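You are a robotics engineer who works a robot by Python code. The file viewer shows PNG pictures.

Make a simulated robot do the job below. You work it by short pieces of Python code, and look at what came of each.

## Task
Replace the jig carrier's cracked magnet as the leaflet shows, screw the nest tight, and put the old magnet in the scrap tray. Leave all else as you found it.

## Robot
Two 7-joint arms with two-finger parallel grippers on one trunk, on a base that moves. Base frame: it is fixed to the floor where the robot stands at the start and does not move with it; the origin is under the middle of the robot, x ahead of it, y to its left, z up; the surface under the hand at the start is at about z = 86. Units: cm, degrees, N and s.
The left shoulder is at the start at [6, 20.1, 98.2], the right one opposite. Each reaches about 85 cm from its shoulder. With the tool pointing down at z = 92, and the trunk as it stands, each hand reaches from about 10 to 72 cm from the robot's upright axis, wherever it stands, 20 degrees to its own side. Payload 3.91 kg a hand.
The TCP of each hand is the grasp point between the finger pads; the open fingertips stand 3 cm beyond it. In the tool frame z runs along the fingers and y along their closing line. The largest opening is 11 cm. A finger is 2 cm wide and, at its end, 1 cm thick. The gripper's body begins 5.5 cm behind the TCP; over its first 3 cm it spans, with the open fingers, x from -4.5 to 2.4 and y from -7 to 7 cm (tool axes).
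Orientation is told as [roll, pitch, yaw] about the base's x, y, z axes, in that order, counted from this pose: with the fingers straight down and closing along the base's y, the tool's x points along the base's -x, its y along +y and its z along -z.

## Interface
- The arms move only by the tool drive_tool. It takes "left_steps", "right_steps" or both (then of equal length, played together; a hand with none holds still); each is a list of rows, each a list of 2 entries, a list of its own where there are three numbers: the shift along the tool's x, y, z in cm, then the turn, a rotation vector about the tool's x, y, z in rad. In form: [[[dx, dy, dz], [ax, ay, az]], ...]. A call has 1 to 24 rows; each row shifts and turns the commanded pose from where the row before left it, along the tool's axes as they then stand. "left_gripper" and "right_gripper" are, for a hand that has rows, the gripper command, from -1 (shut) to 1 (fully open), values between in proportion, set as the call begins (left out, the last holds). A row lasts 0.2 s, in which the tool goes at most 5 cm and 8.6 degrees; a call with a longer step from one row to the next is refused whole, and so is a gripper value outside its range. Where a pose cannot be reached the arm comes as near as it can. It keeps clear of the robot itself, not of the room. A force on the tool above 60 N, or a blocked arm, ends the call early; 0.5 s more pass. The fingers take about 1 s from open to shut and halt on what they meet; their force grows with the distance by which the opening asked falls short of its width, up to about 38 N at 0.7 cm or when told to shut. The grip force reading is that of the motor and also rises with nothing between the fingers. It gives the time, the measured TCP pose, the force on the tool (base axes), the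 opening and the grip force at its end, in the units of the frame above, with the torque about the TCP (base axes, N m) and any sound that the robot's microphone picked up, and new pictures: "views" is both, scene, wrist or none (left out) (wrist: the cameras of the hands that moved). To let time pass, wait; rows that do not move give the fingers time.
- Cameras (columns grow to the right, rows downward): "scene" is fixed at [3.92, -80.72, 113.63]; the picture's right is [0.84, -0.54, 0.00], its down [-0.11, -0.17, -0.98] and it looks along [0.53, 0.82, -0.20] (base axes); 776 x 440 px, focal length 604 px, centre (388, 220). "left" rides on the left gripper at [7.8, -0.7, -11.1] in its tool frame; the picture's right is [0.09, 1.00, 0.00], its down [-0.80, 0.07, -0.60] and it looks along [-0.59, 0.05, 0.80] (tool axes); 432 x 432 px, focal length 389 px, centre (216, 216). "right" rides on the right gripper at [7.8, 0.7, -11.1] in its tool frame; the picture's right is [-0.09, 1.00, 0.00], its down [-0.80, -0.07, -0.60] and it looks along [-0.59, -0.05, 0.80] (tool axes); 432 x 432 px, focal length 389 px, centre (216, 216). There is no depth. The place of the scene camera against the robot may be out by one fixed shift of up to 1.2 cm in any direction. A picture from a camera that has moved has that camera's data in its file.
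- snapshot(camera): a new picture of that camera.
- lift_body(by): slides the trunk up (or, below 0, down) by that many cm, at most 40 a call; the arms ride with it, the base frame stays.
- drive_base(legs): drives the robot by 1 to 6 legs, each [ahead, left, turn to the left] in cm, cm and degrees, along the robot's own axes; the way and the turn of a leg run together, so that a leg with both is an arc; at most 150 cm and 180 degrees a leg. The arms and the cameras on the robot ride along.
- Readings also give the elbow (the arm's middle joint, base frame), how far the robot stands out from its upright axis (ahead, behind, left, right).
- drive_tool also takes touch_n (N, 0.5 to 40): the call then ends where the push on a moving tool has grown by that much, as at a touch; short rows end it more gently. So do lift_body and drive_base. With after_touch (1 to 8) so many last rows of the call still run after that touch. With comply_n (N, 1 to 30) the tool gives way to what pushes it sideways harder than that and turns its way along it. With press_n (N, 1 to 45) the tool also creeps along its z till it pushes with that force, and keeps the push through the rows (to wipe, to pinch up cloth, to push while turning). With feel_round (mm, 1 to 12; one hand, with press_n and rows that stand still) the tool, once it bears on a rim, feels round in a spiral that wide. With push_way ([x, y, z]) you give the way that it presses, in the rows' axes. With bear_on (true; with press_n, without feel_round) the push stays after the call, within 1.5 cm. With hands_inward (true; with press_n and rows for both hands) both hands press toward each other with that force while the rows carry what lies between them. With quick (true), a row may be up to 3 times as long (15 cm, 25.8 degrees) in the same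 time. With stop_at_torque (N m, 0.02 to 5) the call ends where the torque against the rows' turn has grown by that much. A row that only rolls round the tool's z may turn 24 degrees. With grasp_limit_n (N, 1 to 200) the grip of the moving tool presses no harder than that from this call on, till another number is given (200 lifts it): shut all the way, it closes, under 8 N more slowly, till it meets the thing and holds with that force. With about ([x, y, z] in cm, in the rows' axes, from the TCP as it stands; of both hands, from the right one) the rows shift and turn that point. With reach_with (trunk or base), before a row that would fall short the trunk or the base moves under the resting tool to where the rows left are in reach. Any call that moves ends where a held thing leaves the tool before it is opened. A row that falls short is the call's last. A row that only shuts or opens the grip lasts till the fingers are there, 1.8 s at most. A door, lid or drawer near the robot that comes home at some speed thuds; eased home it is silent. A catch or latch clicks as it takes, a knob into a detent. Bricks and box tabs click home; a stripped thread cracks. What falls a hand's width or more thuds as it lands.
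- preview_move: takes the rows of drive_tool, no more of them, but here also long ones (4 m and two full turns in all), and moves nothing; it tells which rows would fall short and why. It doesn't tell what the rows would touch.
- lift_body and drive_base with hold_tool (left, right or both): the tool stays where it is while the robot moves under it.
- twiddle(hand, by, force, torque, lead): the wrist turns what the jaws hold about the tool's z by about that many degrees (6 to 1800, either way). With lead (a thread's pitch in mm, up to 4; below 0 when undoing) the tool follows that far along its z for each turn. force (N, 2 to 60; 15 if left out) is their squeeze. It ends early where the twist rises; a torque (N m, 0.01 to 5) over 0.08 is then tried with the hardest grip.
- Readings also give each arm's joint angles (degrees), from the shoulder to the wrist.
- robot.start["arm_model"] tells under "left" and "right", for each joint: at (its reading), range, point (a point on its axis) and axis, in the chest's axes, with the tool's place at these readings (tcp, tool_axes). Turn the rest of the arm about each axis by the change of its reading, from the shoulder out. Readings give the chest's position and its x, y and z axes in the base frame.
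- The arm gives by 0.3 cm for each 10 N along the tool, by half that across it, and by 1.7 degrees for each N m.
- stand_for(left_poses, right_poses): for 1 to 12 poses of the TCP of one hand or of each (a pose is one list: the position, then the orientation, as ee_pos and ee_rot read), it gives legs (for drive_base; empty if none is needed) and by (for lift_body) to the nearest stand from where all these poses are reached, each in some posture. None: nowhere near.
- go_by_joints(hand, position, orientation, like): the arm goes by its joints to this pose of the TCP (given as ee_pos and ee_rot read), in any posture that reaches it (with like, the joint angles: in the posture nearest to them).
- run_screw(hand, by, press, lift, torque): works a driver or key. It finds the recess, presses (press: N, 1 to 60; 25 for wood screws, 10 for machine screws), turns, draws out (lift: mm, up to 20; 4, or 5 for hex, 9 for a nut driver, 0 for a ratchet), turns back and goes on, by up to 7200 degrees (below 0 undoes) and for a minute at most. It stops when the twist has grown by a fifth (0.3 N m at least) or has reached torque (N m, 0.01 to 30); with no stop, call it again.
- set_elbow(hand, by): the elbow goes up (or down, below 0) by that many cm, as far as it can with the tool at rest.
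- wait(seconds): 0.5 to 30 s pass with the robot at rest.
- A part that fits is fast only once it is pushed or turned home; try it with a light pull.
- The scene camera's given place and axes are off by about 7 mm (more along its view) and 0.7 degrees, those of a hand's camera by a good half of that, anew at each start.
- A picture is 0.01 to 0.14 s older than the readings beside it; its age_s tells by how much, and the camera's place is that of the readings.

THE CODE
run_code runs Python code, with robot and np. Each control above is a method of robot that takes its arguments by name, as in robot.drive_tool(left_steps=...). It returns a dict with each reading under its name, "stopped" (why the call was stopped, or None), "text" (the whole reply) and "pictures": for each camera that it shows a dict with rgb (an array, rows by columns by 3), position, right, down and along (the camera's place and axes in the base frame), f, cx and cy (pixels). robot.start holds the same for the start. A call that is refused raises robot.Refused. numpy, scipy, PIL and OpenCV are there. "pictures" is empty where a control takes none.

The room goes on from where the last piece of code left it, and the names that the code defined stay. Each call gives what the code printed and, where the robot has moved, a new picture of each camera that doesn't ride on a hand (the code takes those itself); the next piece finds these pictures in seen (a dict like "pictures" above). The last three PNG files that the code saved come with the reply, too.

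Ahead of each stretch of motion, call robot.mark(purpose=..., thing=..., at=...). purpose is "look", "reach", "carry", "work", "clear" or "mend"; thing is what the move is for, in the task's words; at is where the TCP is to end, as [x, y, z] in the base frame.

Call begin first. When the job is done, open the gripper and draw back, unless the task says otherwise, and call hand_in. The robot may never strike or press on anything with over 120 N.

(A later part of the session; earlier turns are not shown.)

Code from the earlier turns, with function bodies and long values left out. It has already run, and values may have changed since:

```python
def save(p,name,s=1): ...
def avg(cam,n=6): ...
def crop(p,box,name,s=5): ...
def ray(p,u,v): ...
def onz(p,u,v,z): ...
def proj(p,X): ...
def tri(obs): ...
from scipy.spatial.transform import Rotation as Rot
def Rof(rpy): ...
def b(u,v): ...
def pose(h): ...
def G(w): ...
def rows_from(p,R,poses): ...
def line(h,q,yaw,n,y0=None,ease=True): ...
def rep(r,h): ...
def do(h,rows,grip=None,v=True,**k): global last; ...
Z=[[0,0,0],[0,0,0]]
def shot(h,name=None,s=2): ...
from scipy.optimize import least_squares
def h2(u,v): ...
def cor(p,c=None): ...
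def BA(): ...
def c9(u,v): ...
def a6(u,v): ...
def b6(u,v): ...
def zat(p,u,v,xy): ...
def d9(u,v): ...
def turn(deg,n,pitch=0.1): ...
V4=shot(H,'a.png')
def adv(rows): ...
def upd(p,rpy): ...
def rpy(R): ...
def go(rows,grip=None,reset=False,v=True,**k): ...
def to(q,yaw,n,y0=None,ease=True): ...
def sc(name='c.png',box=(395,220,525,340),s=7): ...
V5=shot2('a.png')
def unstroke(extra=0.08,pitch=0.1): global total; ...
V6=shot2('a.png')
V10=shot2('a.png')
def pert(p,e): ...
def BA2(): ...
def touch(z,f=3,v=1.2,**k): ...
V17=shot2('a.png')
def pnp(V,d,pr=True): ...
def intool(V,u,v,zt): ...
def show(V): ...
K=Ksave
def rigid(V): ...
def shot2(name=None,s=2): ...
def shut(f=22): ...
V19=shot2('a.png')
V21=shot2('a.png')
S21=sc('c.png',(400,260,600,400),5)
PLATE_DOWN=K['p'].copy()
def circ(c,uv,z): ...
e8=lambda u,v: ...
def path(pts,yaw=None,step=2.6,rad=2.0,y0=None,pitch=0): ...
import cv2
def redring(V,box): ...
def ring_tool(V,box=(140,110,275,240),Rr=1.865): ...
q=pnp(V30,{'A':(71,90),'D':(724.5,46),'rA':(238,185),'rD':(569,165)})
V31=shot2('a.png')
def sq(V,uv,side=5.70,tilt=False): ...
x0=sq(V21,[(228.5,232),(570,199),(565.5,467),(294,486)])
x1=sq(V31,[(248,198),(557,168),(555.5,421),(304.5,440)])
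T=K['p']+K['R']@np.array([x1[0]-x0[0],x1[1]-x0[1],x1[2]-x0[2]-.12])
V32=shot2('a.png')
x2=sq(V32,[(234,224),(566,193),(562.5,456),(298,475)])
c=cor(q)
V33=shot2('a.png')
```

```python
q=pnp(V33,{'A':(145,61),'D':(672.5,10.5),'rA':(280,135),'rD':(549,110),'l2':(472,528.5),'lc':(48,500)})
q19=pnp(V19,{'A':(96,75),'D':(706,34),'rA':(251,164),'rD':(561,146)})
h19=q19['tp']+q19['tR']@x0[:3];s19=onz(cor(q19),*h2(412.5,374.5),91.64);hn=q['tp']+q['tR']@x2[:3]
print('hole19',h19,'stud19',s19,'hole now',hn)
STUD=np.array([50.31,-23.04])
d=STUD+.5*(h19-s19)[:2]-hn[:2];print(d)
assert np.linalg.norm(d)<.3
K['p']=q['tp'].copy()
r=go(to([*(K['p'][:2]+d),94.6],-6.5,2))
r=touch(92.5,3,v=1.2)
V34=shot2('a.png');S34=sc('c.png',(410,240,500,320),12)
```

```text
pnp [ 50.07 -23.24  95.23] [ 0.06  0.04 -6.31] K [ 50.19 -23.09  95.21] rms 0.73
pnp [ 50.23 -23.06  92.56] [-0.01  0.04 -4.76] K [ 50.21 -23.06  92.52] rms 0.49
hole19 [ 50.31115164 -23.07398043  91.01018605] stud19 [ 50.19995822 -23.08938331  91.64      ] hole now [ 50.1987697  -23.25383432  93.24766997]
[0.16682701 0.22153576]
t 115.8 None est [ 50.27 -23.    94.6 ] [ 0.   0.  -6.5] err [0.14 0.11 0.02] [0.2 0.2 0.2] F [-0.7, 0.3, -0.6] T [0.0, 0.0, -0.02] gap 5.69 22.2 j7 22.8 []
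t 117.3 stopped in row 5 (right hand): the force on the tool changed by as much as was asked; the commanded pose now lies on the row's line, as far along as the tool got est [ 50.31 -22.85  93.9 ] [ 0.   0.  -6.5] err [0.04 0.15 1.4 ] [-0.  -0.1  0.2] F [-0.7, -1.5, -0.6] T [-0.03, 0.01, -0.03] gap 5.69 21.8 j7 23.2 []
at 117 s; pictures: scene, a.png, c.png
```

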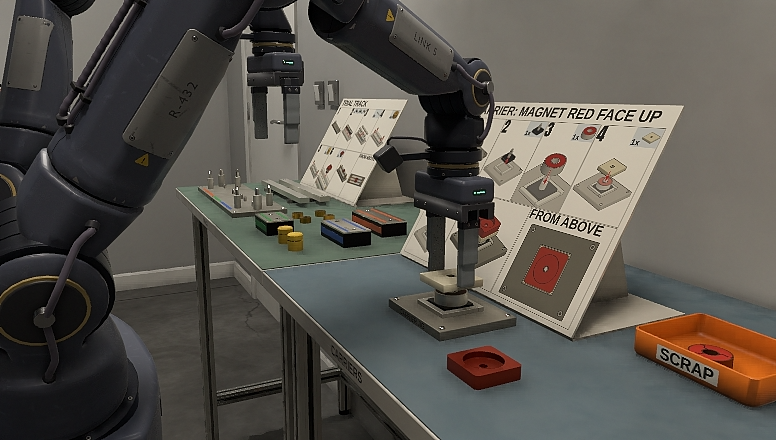

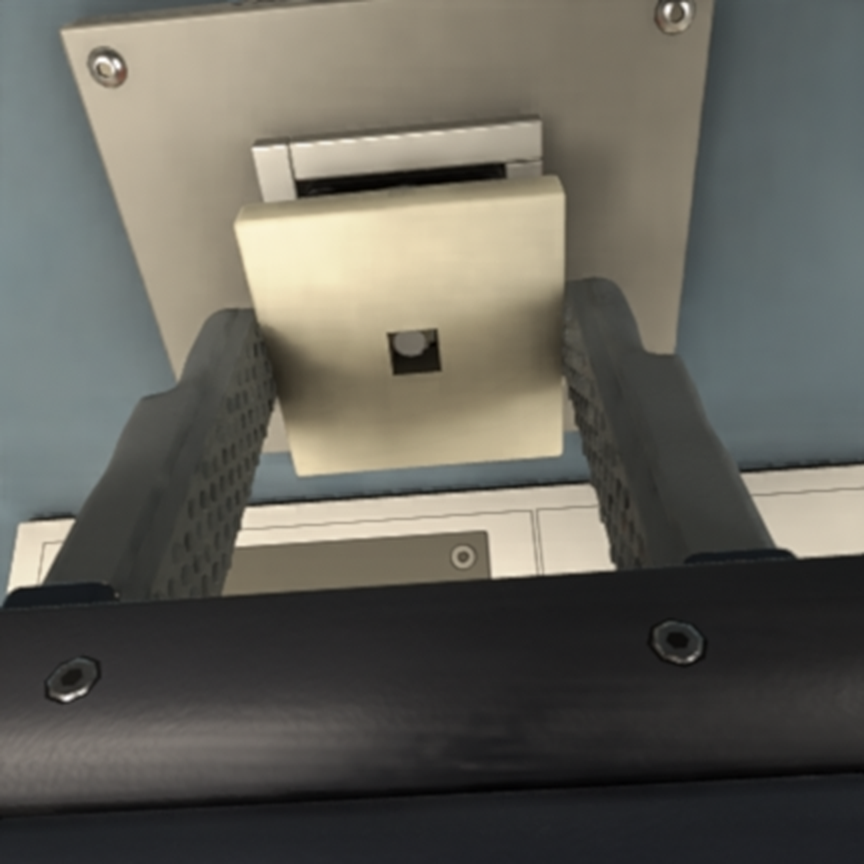

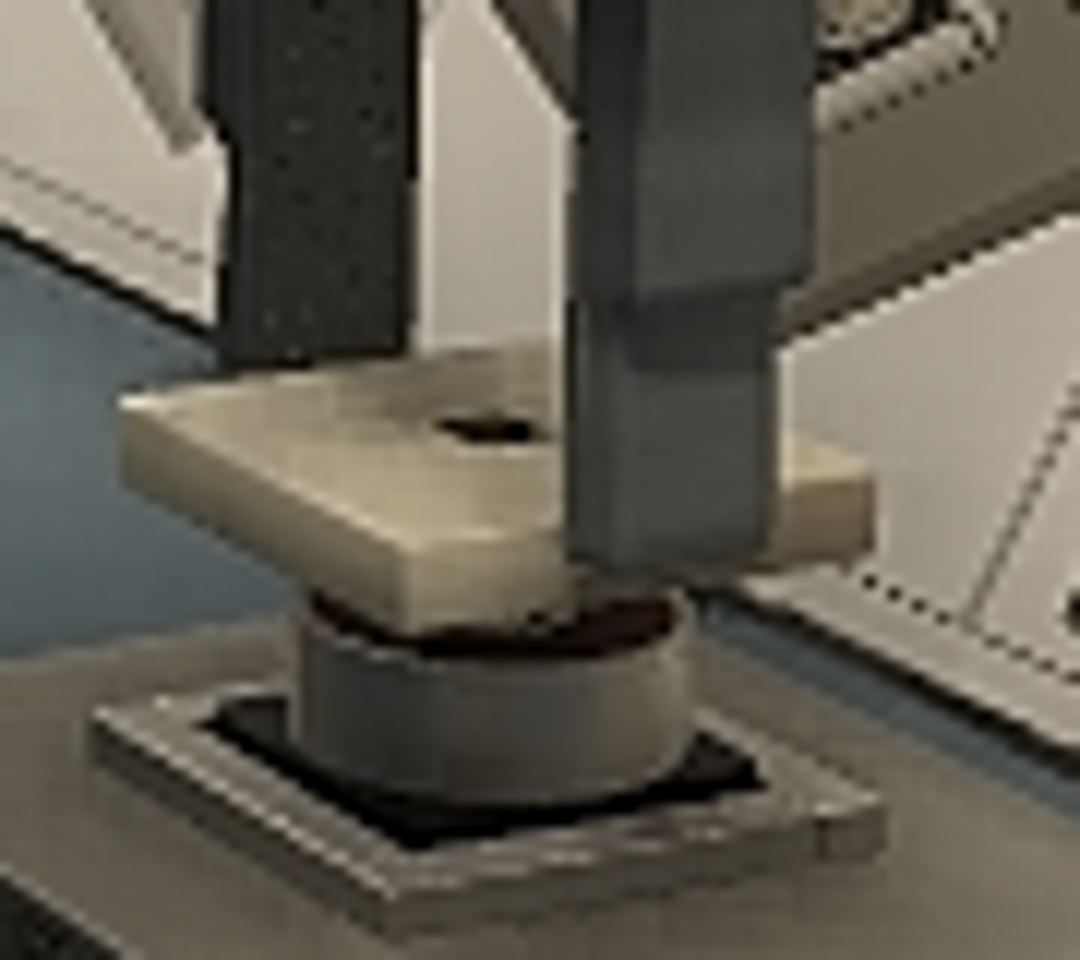

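```python
crop(V34,(185,155,230,200),'a.png',20)
q=pnp(V34,{'A':(106.5,66.5),'D':(675,14),'rA':(252,148),'rD':(541,120),'l2':(462.5,556.5),'lc':(20,524)})
hn=q['tp']+q['tR']@x2[:3];print('hole',hn,'stud',onz(cor(q),*h2(410,342),91.64))
for zt in (1.85,1.98): print(np.mean([intool(V34,*h2(*u),zt) for u in [(387,333),(439,328),(441.5,371),(392,375.5)]],0))
print(intool(V34,*h2(410,342),q['tp'][2]-91.64),intool(V34,*h2(410,342),q['tp'][2]-91.74))
```

```text
pnp [ 50.26 -22.92  93.89] [-0.04 -0.12 -6.33] K [ 50.27 -23.    93.9 ] rms 0.93
hole [ 50.39663197 -22.94139697  91.90551334] stud [ 50.31494176 -23.0356147   91.64      ]
[-0.064 -0.005  1.85 ]
[-0.14075 -0.015    1.98   ]
[-0.059 -0.105  2.248] [-2.000e-03 -9.700e-02  2.148e+00]
at 117 s; pictures: a.png
```

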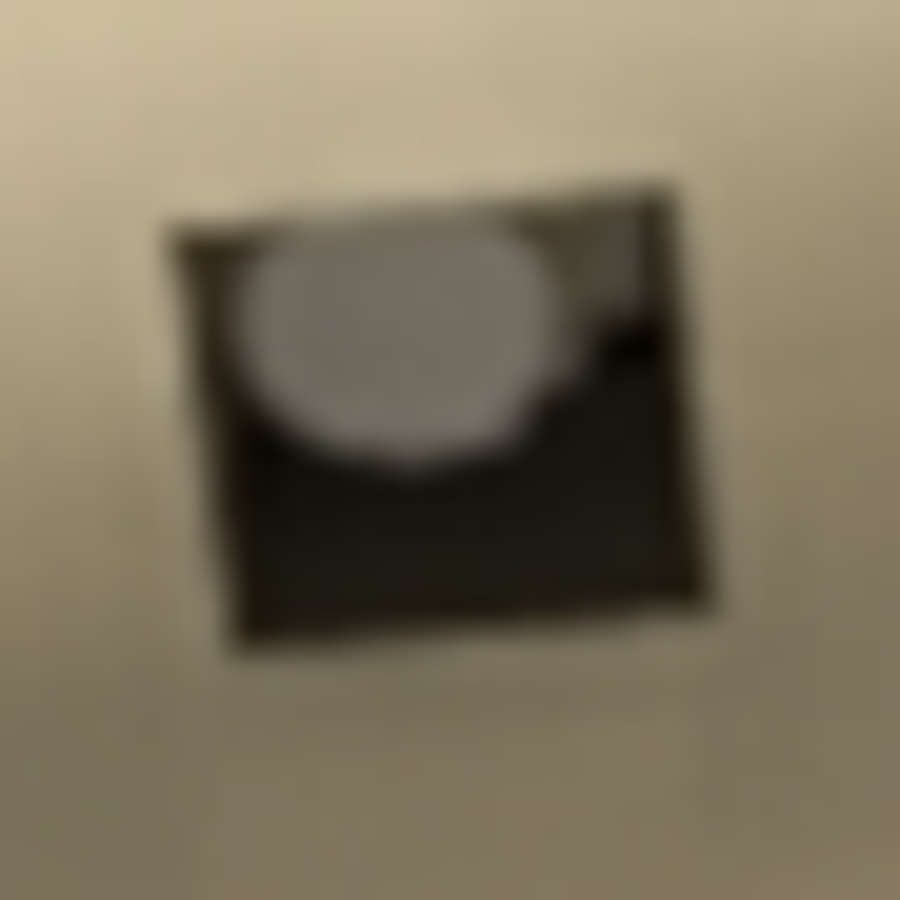

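```python
K['p']=q['tp'].copy()
r=go([[[0,-.095,-.02],[0,0,0]],Z])
V35=shot2();crop(V35,(185,155,230,200),'b.png',20)
r=touch(92.5,3,v=1.2)
V36=shot2('a.png');S36=sc('c.png',(410,240,500,320),12)
```

```text
t 118.0 None est [ 50.27 -22.98  93.93] [ 0.  -0.  -6.4] err [0.06 0.14 0.08] [ 0.1 -0.1  0.2] F [-1.2, -0.3, -0.5] T [0.02, 0.04, -0.01] gap 5.69 22.2 j7 23.0 []
t 119.7 stopped in row 6 (right hand): the force on the tool changed by as much as was asked; the commanded pose now lies on the row's line, as far along as the tool got est [ 50.24 -22.96  92.93] [ 0.  -0.  -6.4] err [-0.03  0.02  0.43] [-0.  -0.1  0.1] F [0.7, -1.0, -0.2] T [-0.01, 0.0, 0.0] gap 5.69 22.0 j7 23.3 []
at 120 s; pictures: scene, b.png, a.png, c.png
```

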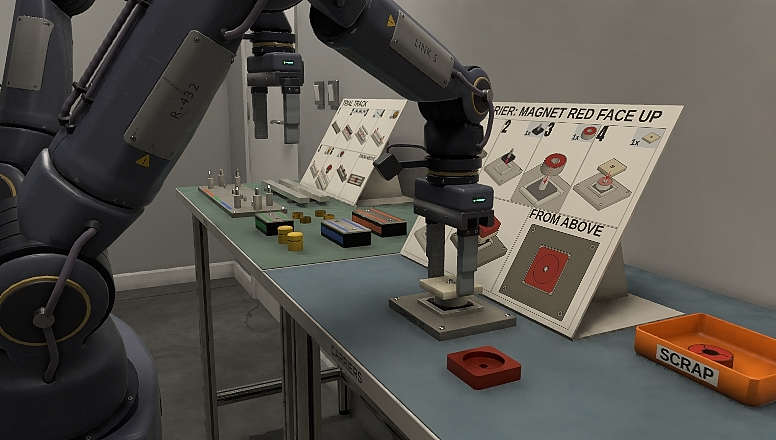

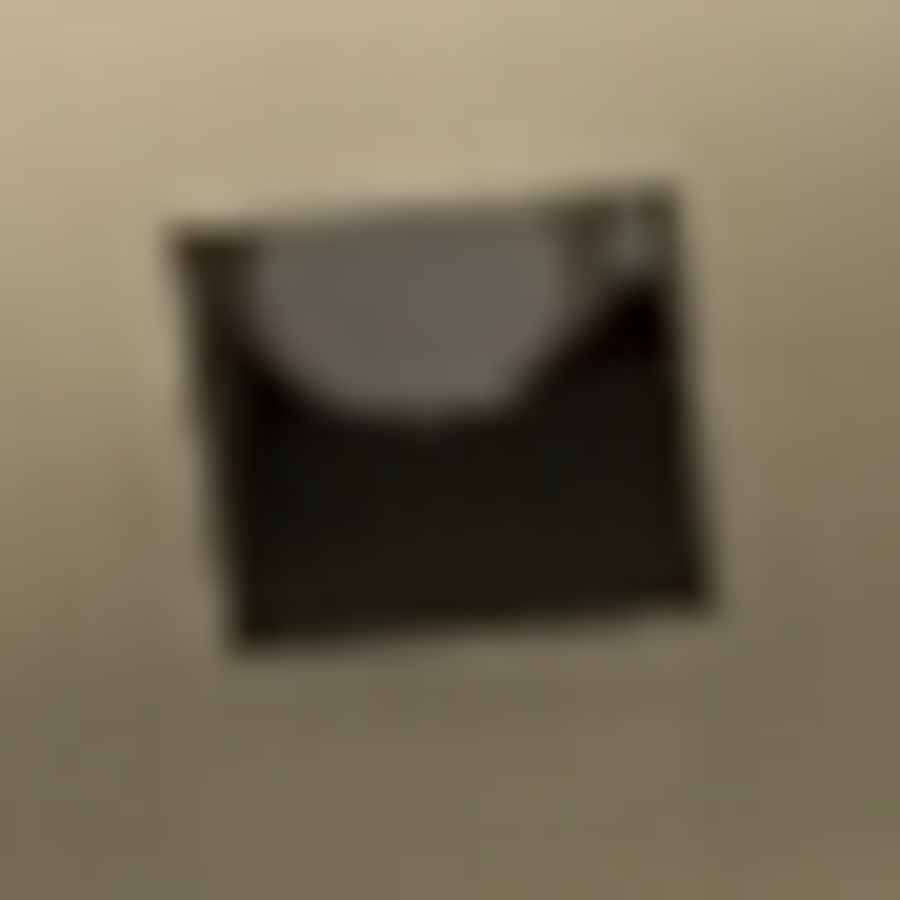

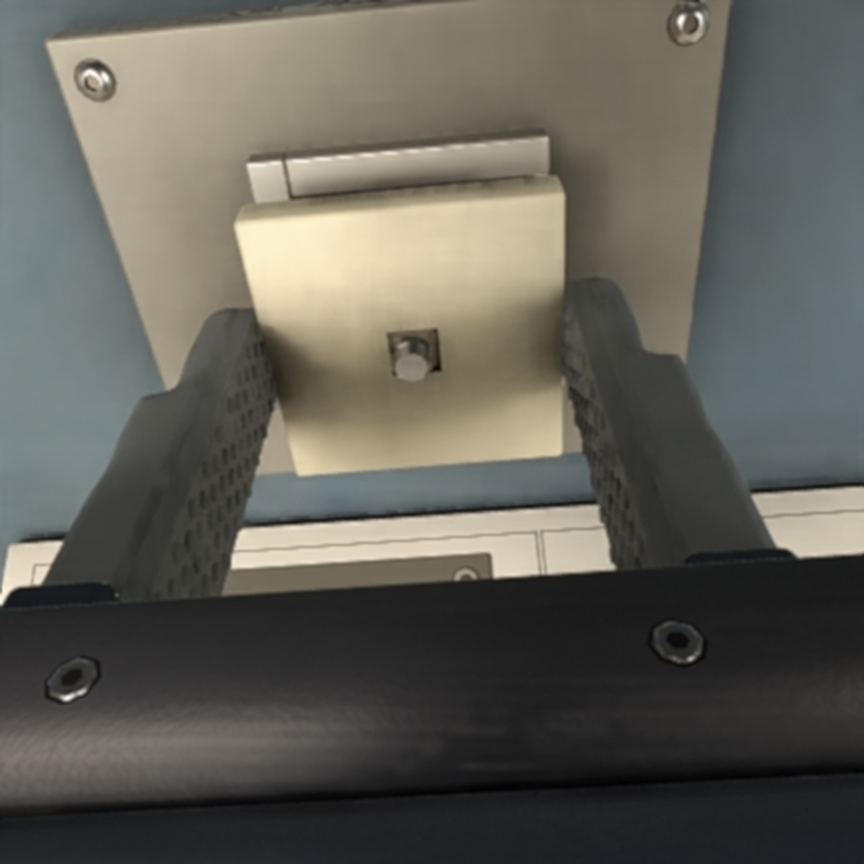

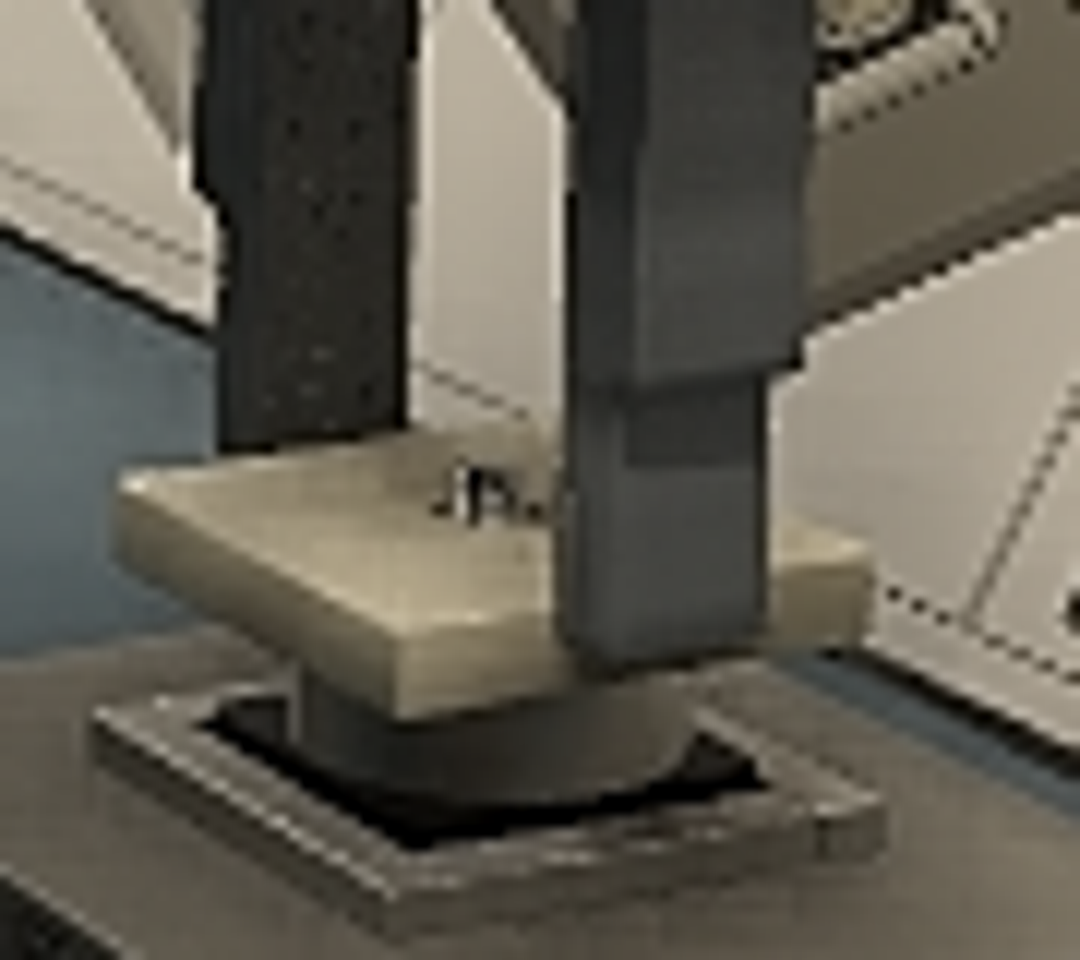

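```python
q=pnp(V36,{'A':(94,79),'D':(688,22),'rA':(246,162),'rD':(549,134),'lc':(9,545)})
STUD=onz(cor(q),*h2(412,365.5),91.64)[:2];print('stud',STUD)
K['p']=.4*K['p']+.6*q['tp']
robot.mark(purpose='clear',thing='cream plate',at=[*K['p'][:2],96])
go([Z],grip=G(8.4),v=False)
NC=np.array([42.82,-37.53])
robot.mark(purpose='reach',thing='nest',at=[*NC,89.4])
Ks=dict(K);up=to([*K['p'][:2],94.6],-6.4,2,ease=False);adv(up)
rest=path([[*K['p'][:2],96.8],[*NC,96],[*NC,91.6]],83.3,step=3,rad=4,y0=-6);K=Ks
r=go(up+rest+[Z])
V37=shot2('a.png');S37=sc('c.png',(390,240,600,400),5)
```

```text
pnp [ 50.24 -22.96  93.  ] [-0.03 -0.06 -6.38] K [ 50.27 -22.98  92.93] rms 0.54
stud [ 50.28796616 -23.01925471]
t 124.6 None est [ 42.81 -37.54  91.59] [-0.   0.  83.3] err [-0.04 -0.05 -0.07] [-0.2 -0.2  0. ] F [-1.0, 0.4, 0.0] T [0.02, 0.02, -0.02] gap 8.4 0.1 j7 -85.6 []
at 125 s; pictures: scene, a.png, c.png
```

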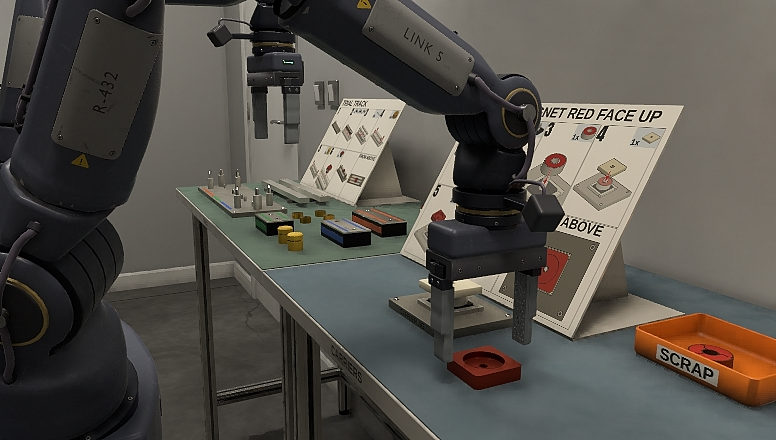

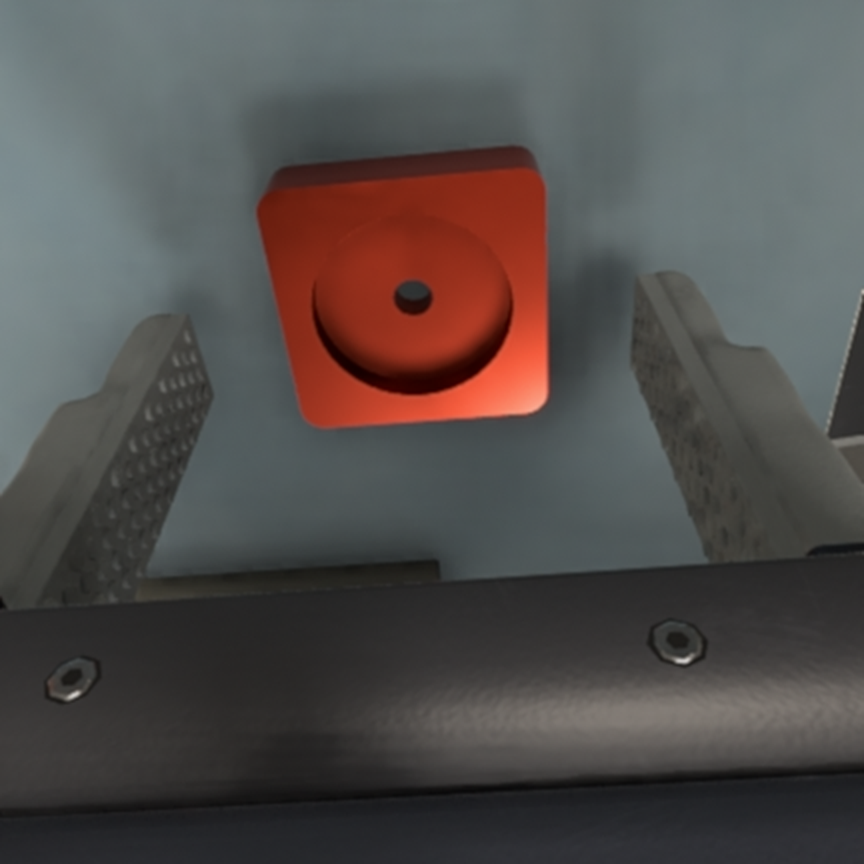

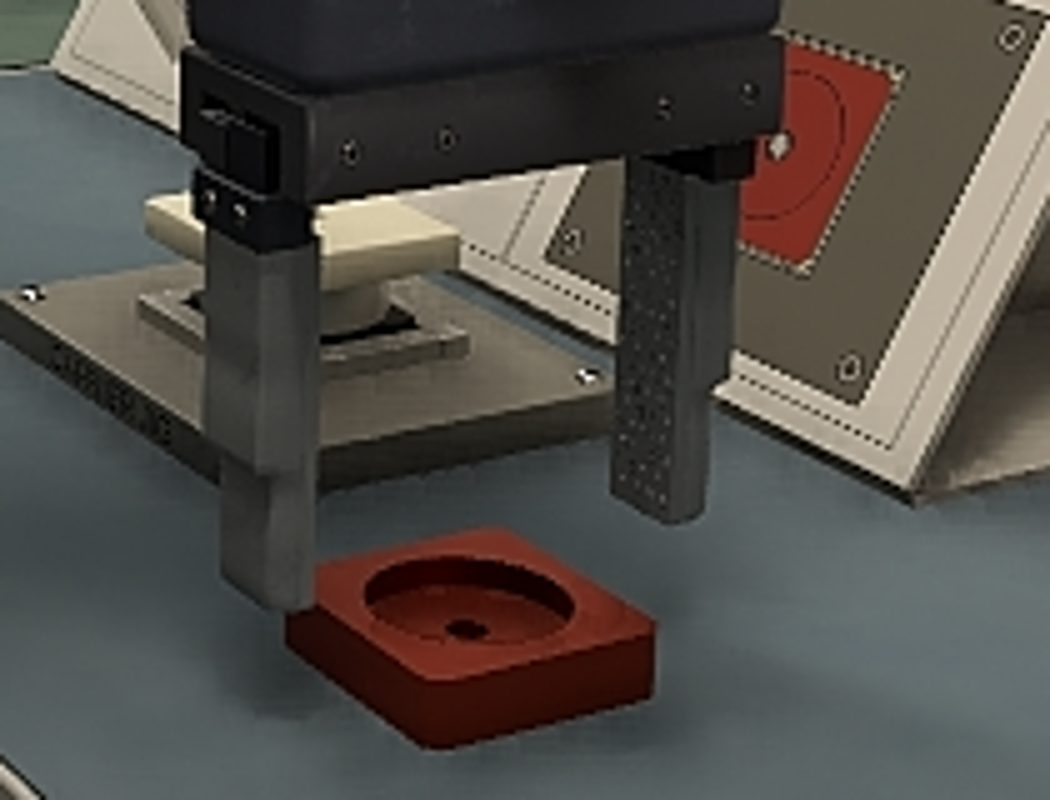

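```python
def nestfit(V,tilt=False,box=(100,50,310,270),pr=True):
    im=cv2.resize(V['rgb'][box[1]:box[3],box[0]:box[2]].astype(np.float32),None,fx=4,fy=4,interpolation=cv2.INTER_CUBIC)
    m=((im[...,0]-im[...,1])/(im[...,0]+im[...,1]+1)>.25).astype(np.uint8);m=cv2.morphologyEx(m,cv2.MORPH_OPEN,np.ones((7,7),np.uint8))
    cs,_=cv2.findContours(m,cv2.RETR_EXTERNAL,cv2.CHAIN_APPROX_NONE);pts=(max(cs,key=cv2.contourArea)[::10,0]+.5)/4+box[:2]
    h,rc=5.57/2,.55;L=[]
    for k in range(4):
        for a in np.linspace(0,np.pi/2,8):
            v=Rot.from_rotvec([0,0,k*np.pi/2]).apply([h-rc+rc*np.cos(a),h-rc+rc*np.sin(a),0]);L+=[v,v-[0,0,1.35]]
    L=np.array(L);c=cor(V)
    from scipy.spatial import ConvexHull
    def f(x):
        X=(Rot.from_rotvec(np.radians(x[3:])).apply(L)+x[:3])@V['tR'].T+V['tp'];U=np.array([proj(c,a) for a in X]);E=ConvexHull(U).equations
        return np.r_[(pts@E[:,:2].T+E[:,2]).max(1),x[3:5]*(.01 if tilt else 100)]
    s=least_squares(f,[0,0,3,0,0,0],loss='soft_l1',f_scale=.5,diff_step=None)
    if pr: print('nest bottom',s.x.round(2),np.sqrt(np.mean(s.fun**2)).round(2))
    return s.x
for V in (V4,V5,V10,V17): nestfit(V);nestfit(V,True)
x3=nestfit(V37)
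```

```text
nest bottom [-0.23 -0.03  2.83 -0.   -0.   -0.26] 0.62
nest bottom [-0.24 -0.03  2.84 -0.17 -0.36 -0.31] 0.61
nest bottom [-0.24 -0.03  2.87 -0.   -0.   -0.36] 0.46
nest bottom [-0.25 -0.02  2.87 -0.9  -0.22 -0.56] 0.42
nest bottom [-0.17 -0.03  2.9  -0.   -0.   -0.68] 0.46
nest bottom [-0.18 -0.02  2.9  -0.93 -0.44 -0.9 ] 0.41
nest bottom [ 0.08 -0.01  2.76  0.    0.    0.13] 0.77
nest bottom [ 0.12 -0.01  2.71 -0.18  1.4   0.17] 0.75
nest bottom [-0.11 -0.06  4.85 -0.   -0.    0.01] 0.91
at 125 s; pictures: none, as the robot has not moved
```

```python
T=K['p']+K['R']@np.array([.14,-.04,2.17]);print(T)
r=go(to(T,83.3,4),grip=G(7.2))
r=shut(25)
V38=shot2('a.png');S38=sc('c.png',(430,310,540,400),9);nestfit(V38);
```

```text
[ 42.83618972 -37.68471949  89.41607578]
t 126.1 None est [ 42.82 -37.69  89.38] [ 0.  -0.  83.3] err [-0.1  -0.02 -0.17] [0.1 0.1 0.1] F [0.0, 0.0, 0.0] T [-0.03, -0.01, -0.01] gap 7.4 0.0 j7 -85.0 []
t 127.2 None est [ 42.8  -37.69  89.36] [-0.  -0.  83.3] err [-0.08 -0.01 -0.09] [-0.  -0.2  0.2] F [-0.8, -0.9, 3.2] T [0.08, 0.11, 0.04] gap 5.58 22.6 j7 -85.0 []
nest bottom [-0.17 -0.02  2.68  0.   -0.   -0.03] 6.68
at 127 s; pictures: scene, a.png, c.png
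```

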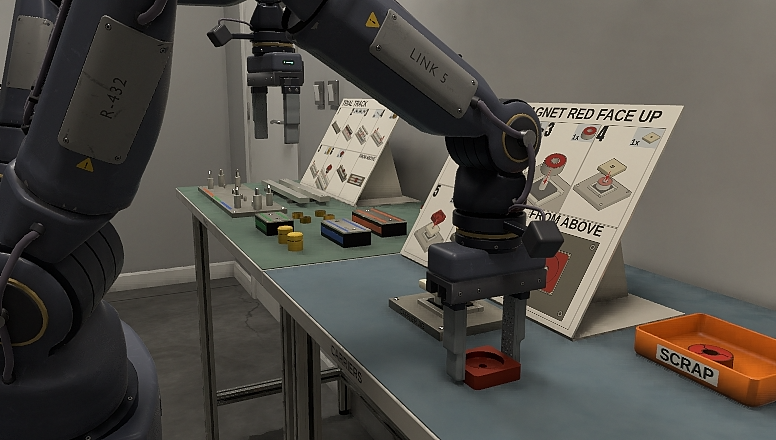

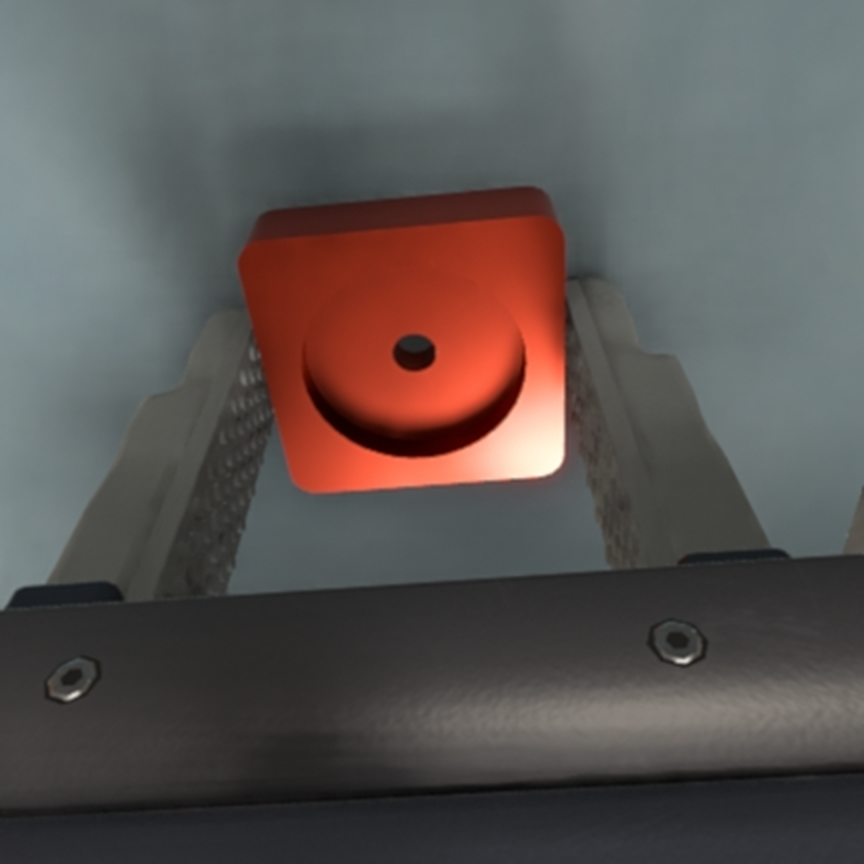

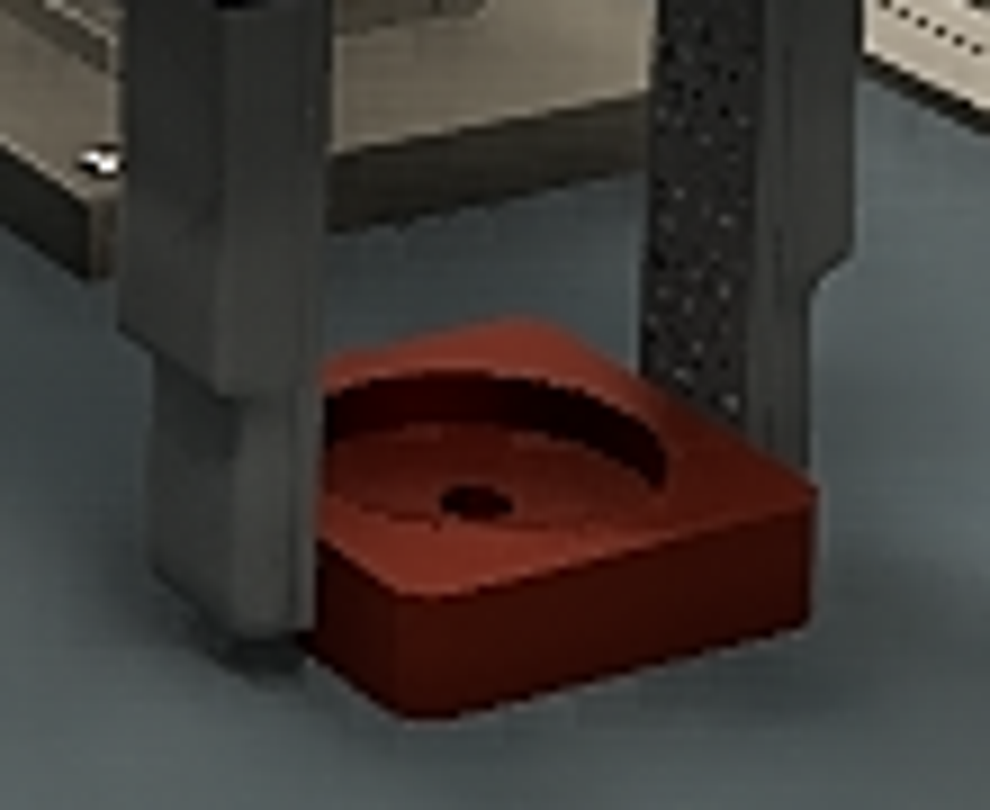

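```python
C=np.array([50.27,-23.03])
robot.mark(purpose='carry',thing='nest',at=[*C,94.1])
rows=path([[*K['p'][:2],96.3],[*C,96.5],[*C,94.9]],173.3,step=2.0,rad=4,y0=83)+[Z]
t=robot.preview_move(right_steps=rows)['text'];print(t)
if 'every row' in t: r=go(rows)
V39=shot2('a.png');S39=sc('c.png',(410,240,500,320),12);nestfit(V39);nestfit(V39,True);
```

```text
every row is in reach
t 130.9 None est [ 50.34 -23.01  94.95] [ -0.   -0.  173.3] err [0.35 0.1  0.25] [ 0.1  0.1 -0.3] F [-0.1, 0.3, -0.8] T [-0.04, 0.0, -0.02] gap 5.58 22.5 j7 -147.9 []
nest bottom [-0.19 -0.03  2.77 -0.   -0.   -0.34] 0.49
nest bottom [-0.2  -0.02  2.79 -0.53 -0.73 -0.46] 0.45
at 131 s; pictures: scene, a.png, c.png
```

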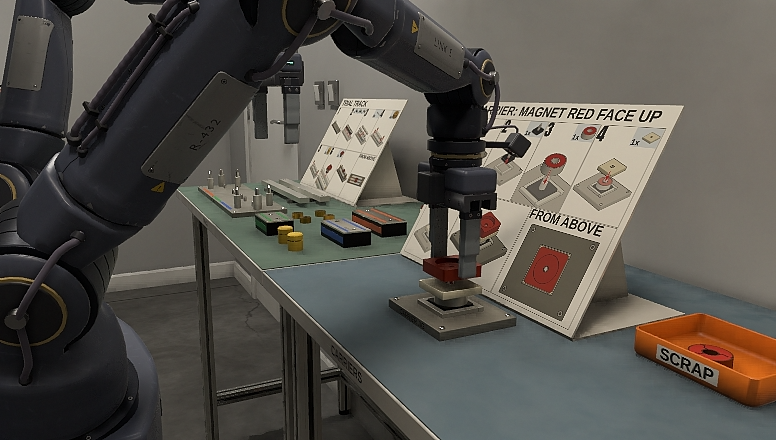

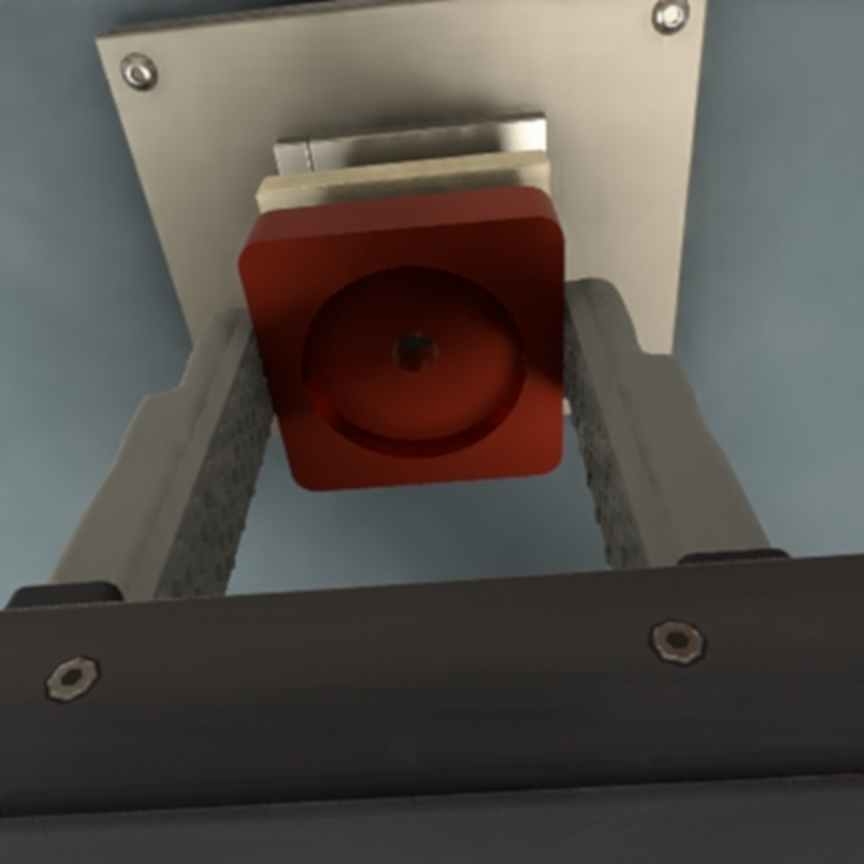

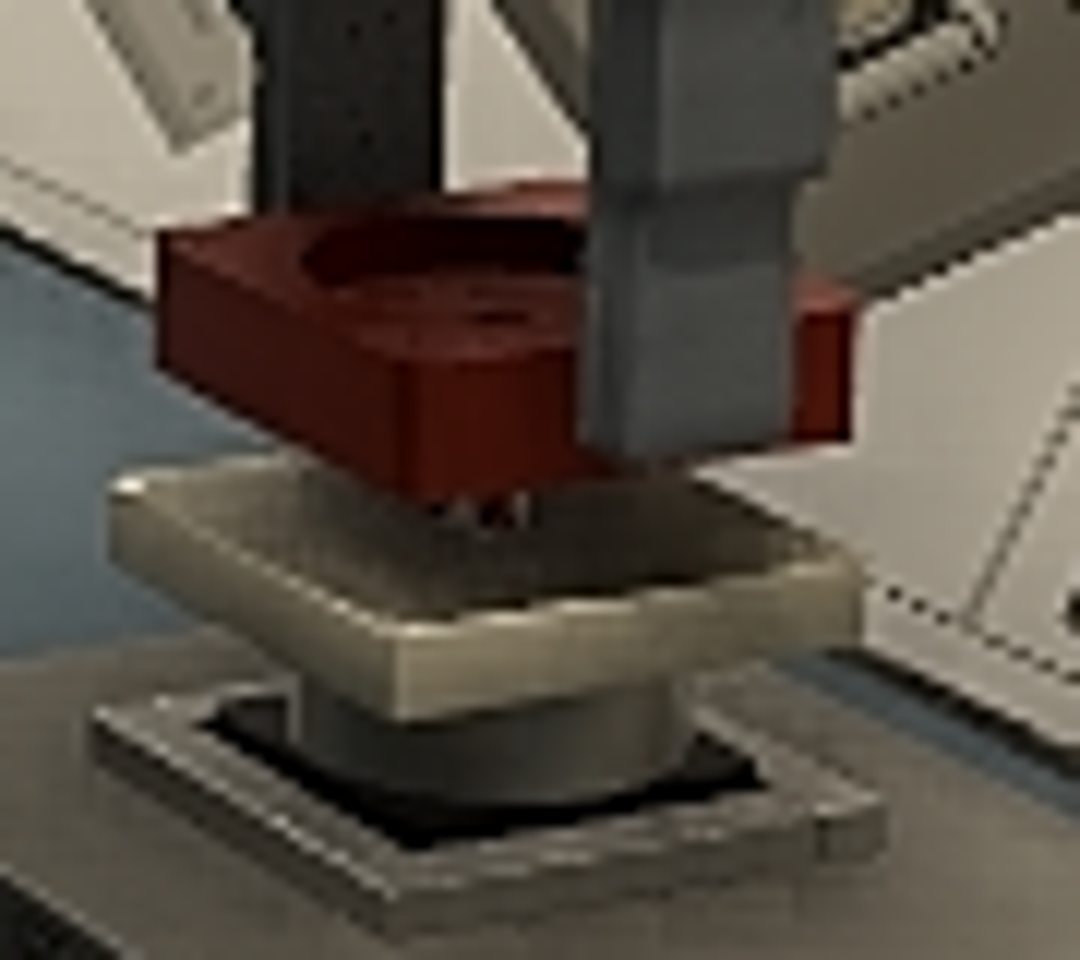

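```python
q=pnp(V39,{'C':(139,72),'B':(670,15)})
q5=pnp(V5,{'C':(117,75),'B':(680.5,18)});q6=pnp(V6,{'C':(118.5,72.5),'B':(681.5,15)});pnp(V10,{'C':(125,70),'B':(675,18)})
d=np.array([50.31,-23.03])-q['tp'][:2];print(d)
assert np.linalg.norm(d)<.35
K['p']=q['tp'].copy()
r=go(to([*(K['p'][:2]+d),94.6],173.3,2)+[Z])
V40=shot2('b.png');S40=sc('c.png',(410,240,500,320),12)
```

```text
pnp [ 50.5  -22.99  94.98] [0.0000e+00 2.0000e-02 1.7314e+02] K [ 50.34 -23.01  94.95] rms 0.7
pnp [ 50.36 -23.08  93.91] [-1.4000e-01 -1.2000e-01  1.7329e+02] K [ 50.32 -23.05  93.86] rms 0.27
pnp [ 50.32 -23.03  93.97] [-1.000e-02 -3.000e-02  1.733e+02] K [ 50.33 -23.05  94.01] rms 0.16
pnp [ 50.39 -23.08  94.38] [-4.0000e-02 -1.0000e-02  1.7353e+02] K [ 50.35 -23.06  94.42] rms 0.72
[-0.19343425 -0.04033198]
t 131.8 None est [ 50.33 -23.02  94.6 ] [ -0.    0.  173.3] err [0.09 0.03 0.01] [ 0.1 -0.  -0. ] F [-0.1, -0.6, -0.9] T [-0.03, 0.04, 0.0] gap 5.58 22.5 j7 -147.9 []
at 132 s; pictures: scene, b.png, c.png
```

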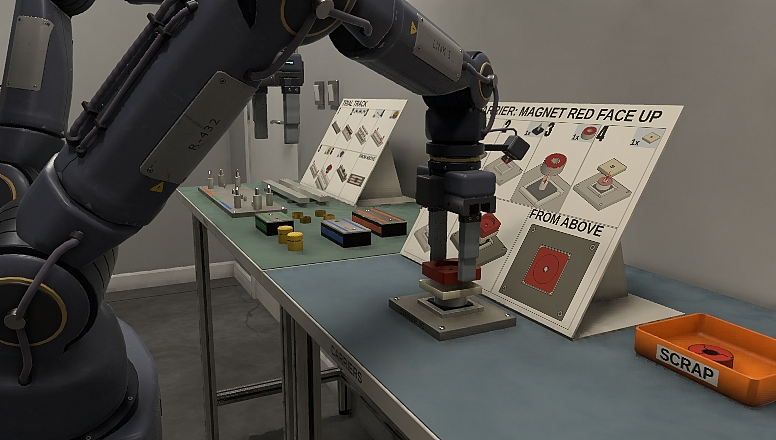

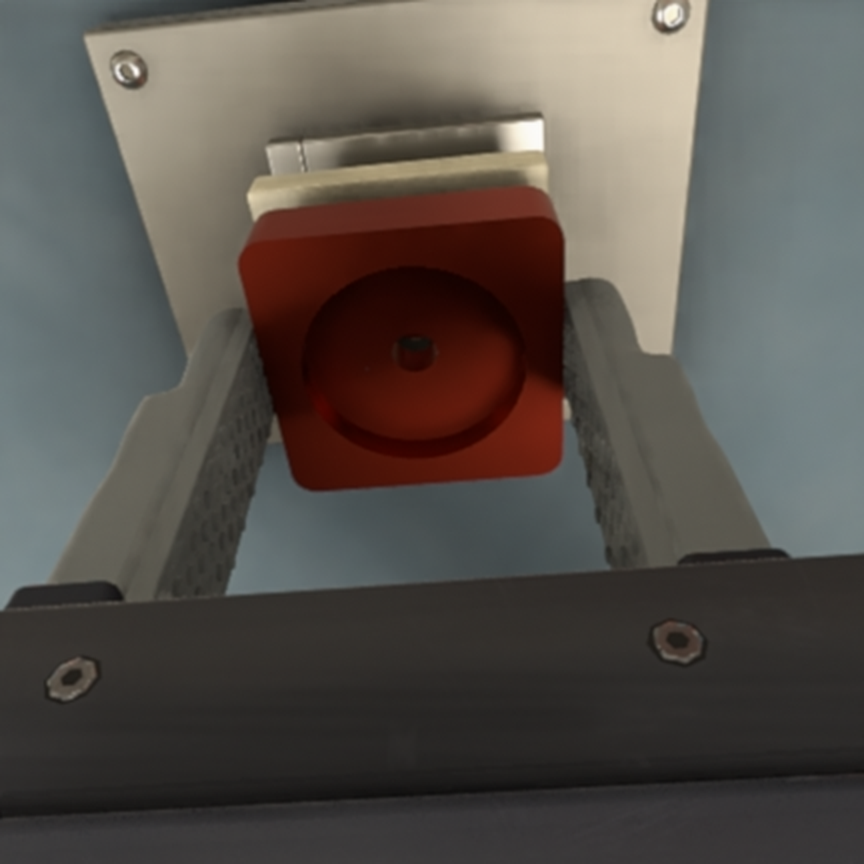

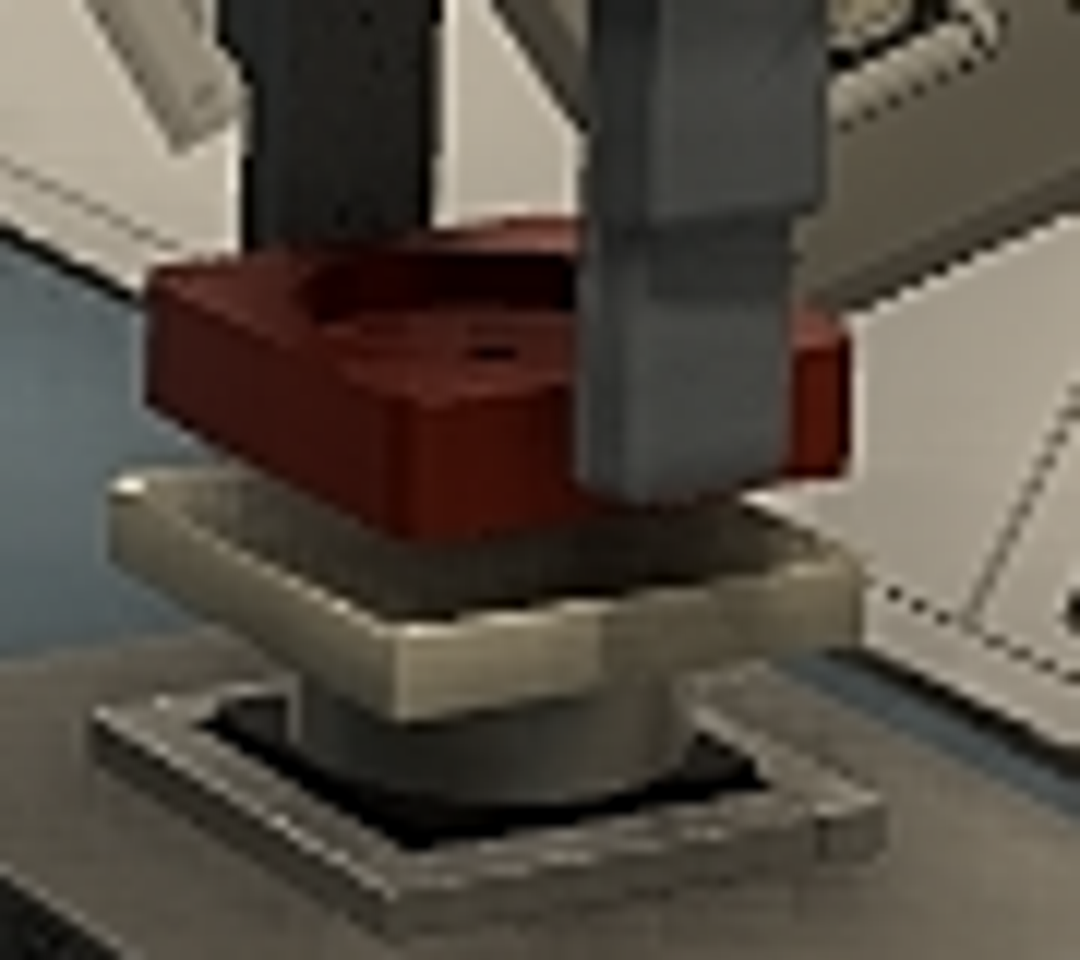

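```python
pnp(V40,{'C':(128.5,69),'B':(671,14)})
r=touch(93.7,3,v=.9)
V41=shot2('a.png');S41=sc('c.png',(410,250,500,320),12)
```

```text
pnp [ 50.39 -23.07  94.63] [-1.0000e-02  1.0000e-02  1.7332e+02] K [ 50.33 -23.02  94.6 ] rms 0.27
t 133.3 stopped in row 5 (right hand): the force on the tool changed by as much as was asked; the commanded pose now lies on the row's line, as far along as the tool got est [ 50.31 -22.93  94.19] [ -0.   -0.  173.3] err [-0.02  0.09  0.49] [-0.   0.1  0. ] F [-0.2, 0.7, 0.0] T [-0.06, 0.04, 0.02] gap 5.58 23.0 j7 -147.6 []
at 133 s; pictures: scene, a.png, c.png
```

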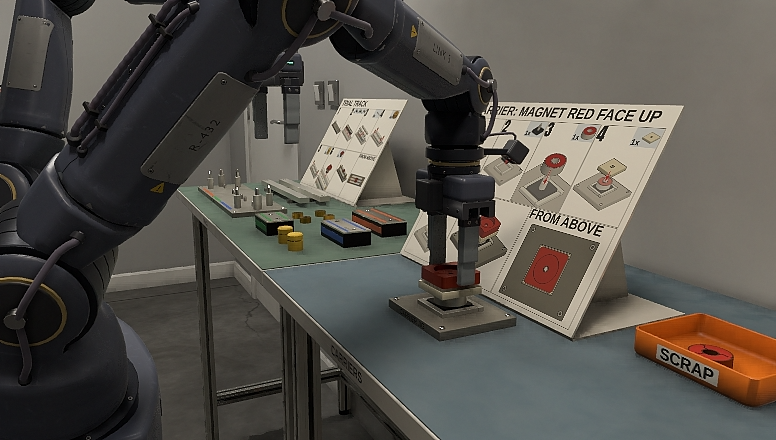

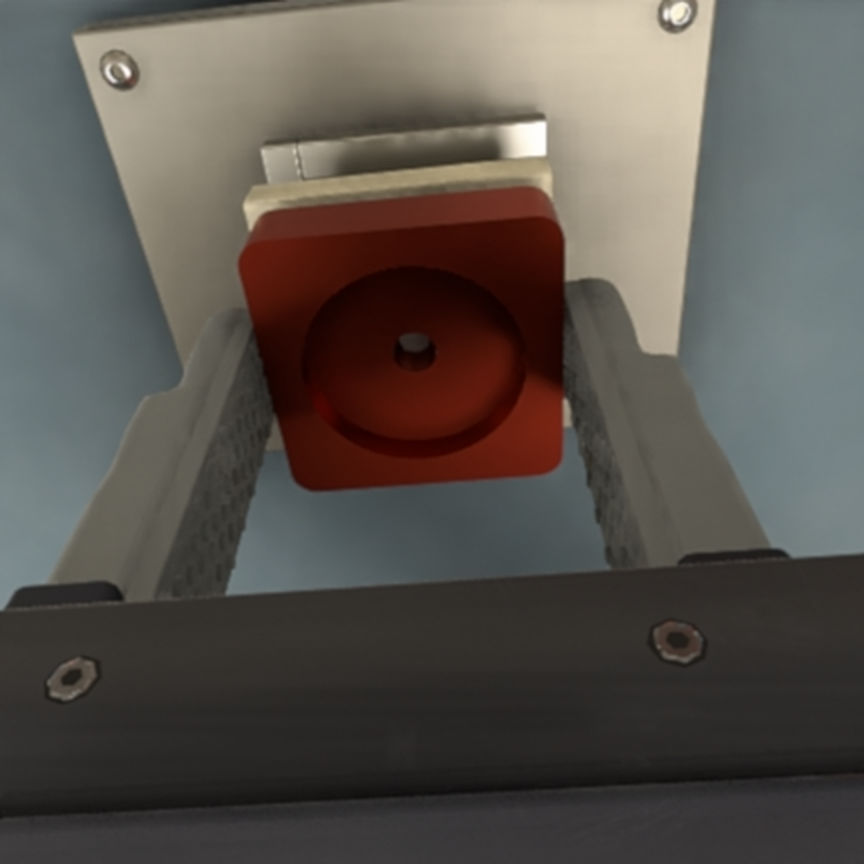

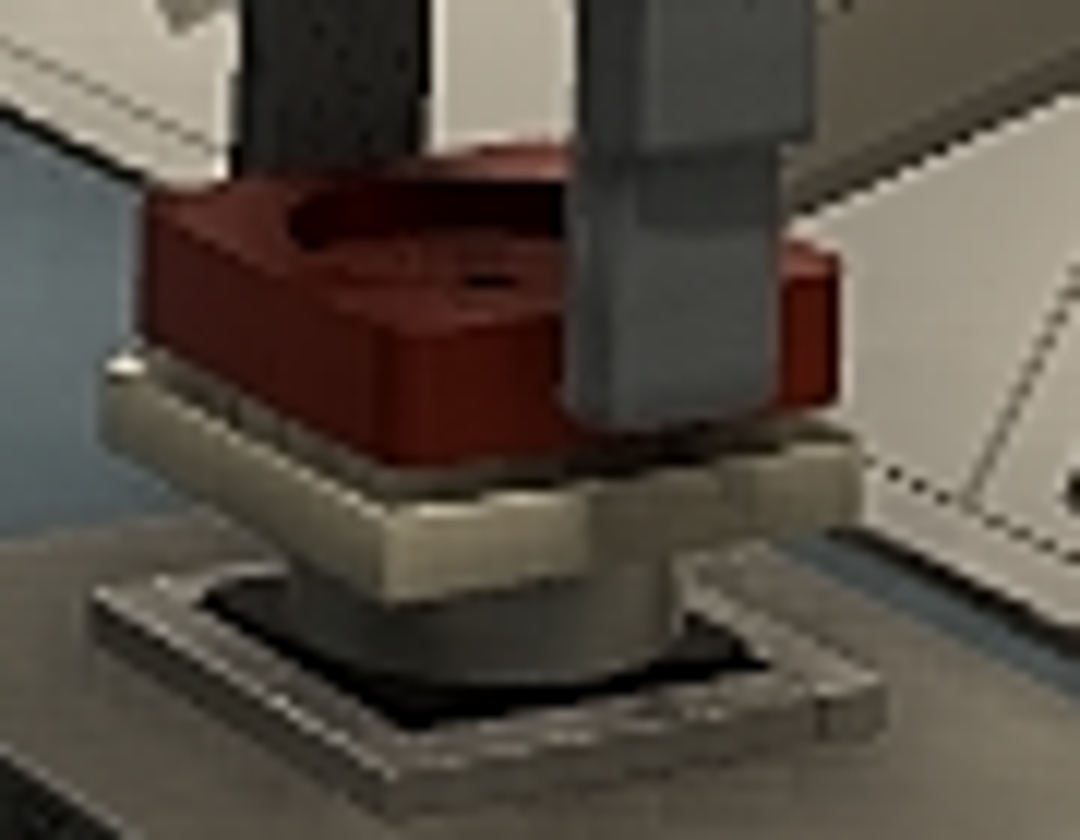

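```python
C=np.array([50.31,-23.04]);zs=K['p'][2]
robot.mark(purpose='work',thing='nest',at=[*C,zs-.2])
r=go([[[0,0,.12],[0,0,0]]]+turn(-270,14,.125)+[Z,Z],stop_at_torque=.4)
done=270
print([l for l in r['text'].split('\n') if 'mean' in l])
V42=shot2('a.png');S42=sc('c.png',(410,250,500,320),12)
```

```text
t 136.9 None est [ 50.3  -23.01  94.  ] [  0.   -0.  -96.7] err [-0.11  0.07  0.1 ] [-0.1 -0.3 -0.3] F [1.3, 1.1, 4.0] T [-0.01, 0.07, 0.03] gap 5.58 23.1 j7 103.9 []
['left_mean force: [-0.28, -0.1, -0.23]', 'right_mean force: [1.66, 1.04, 4.34]']
at 137 s; pictures: scene, a.png, c.png
```

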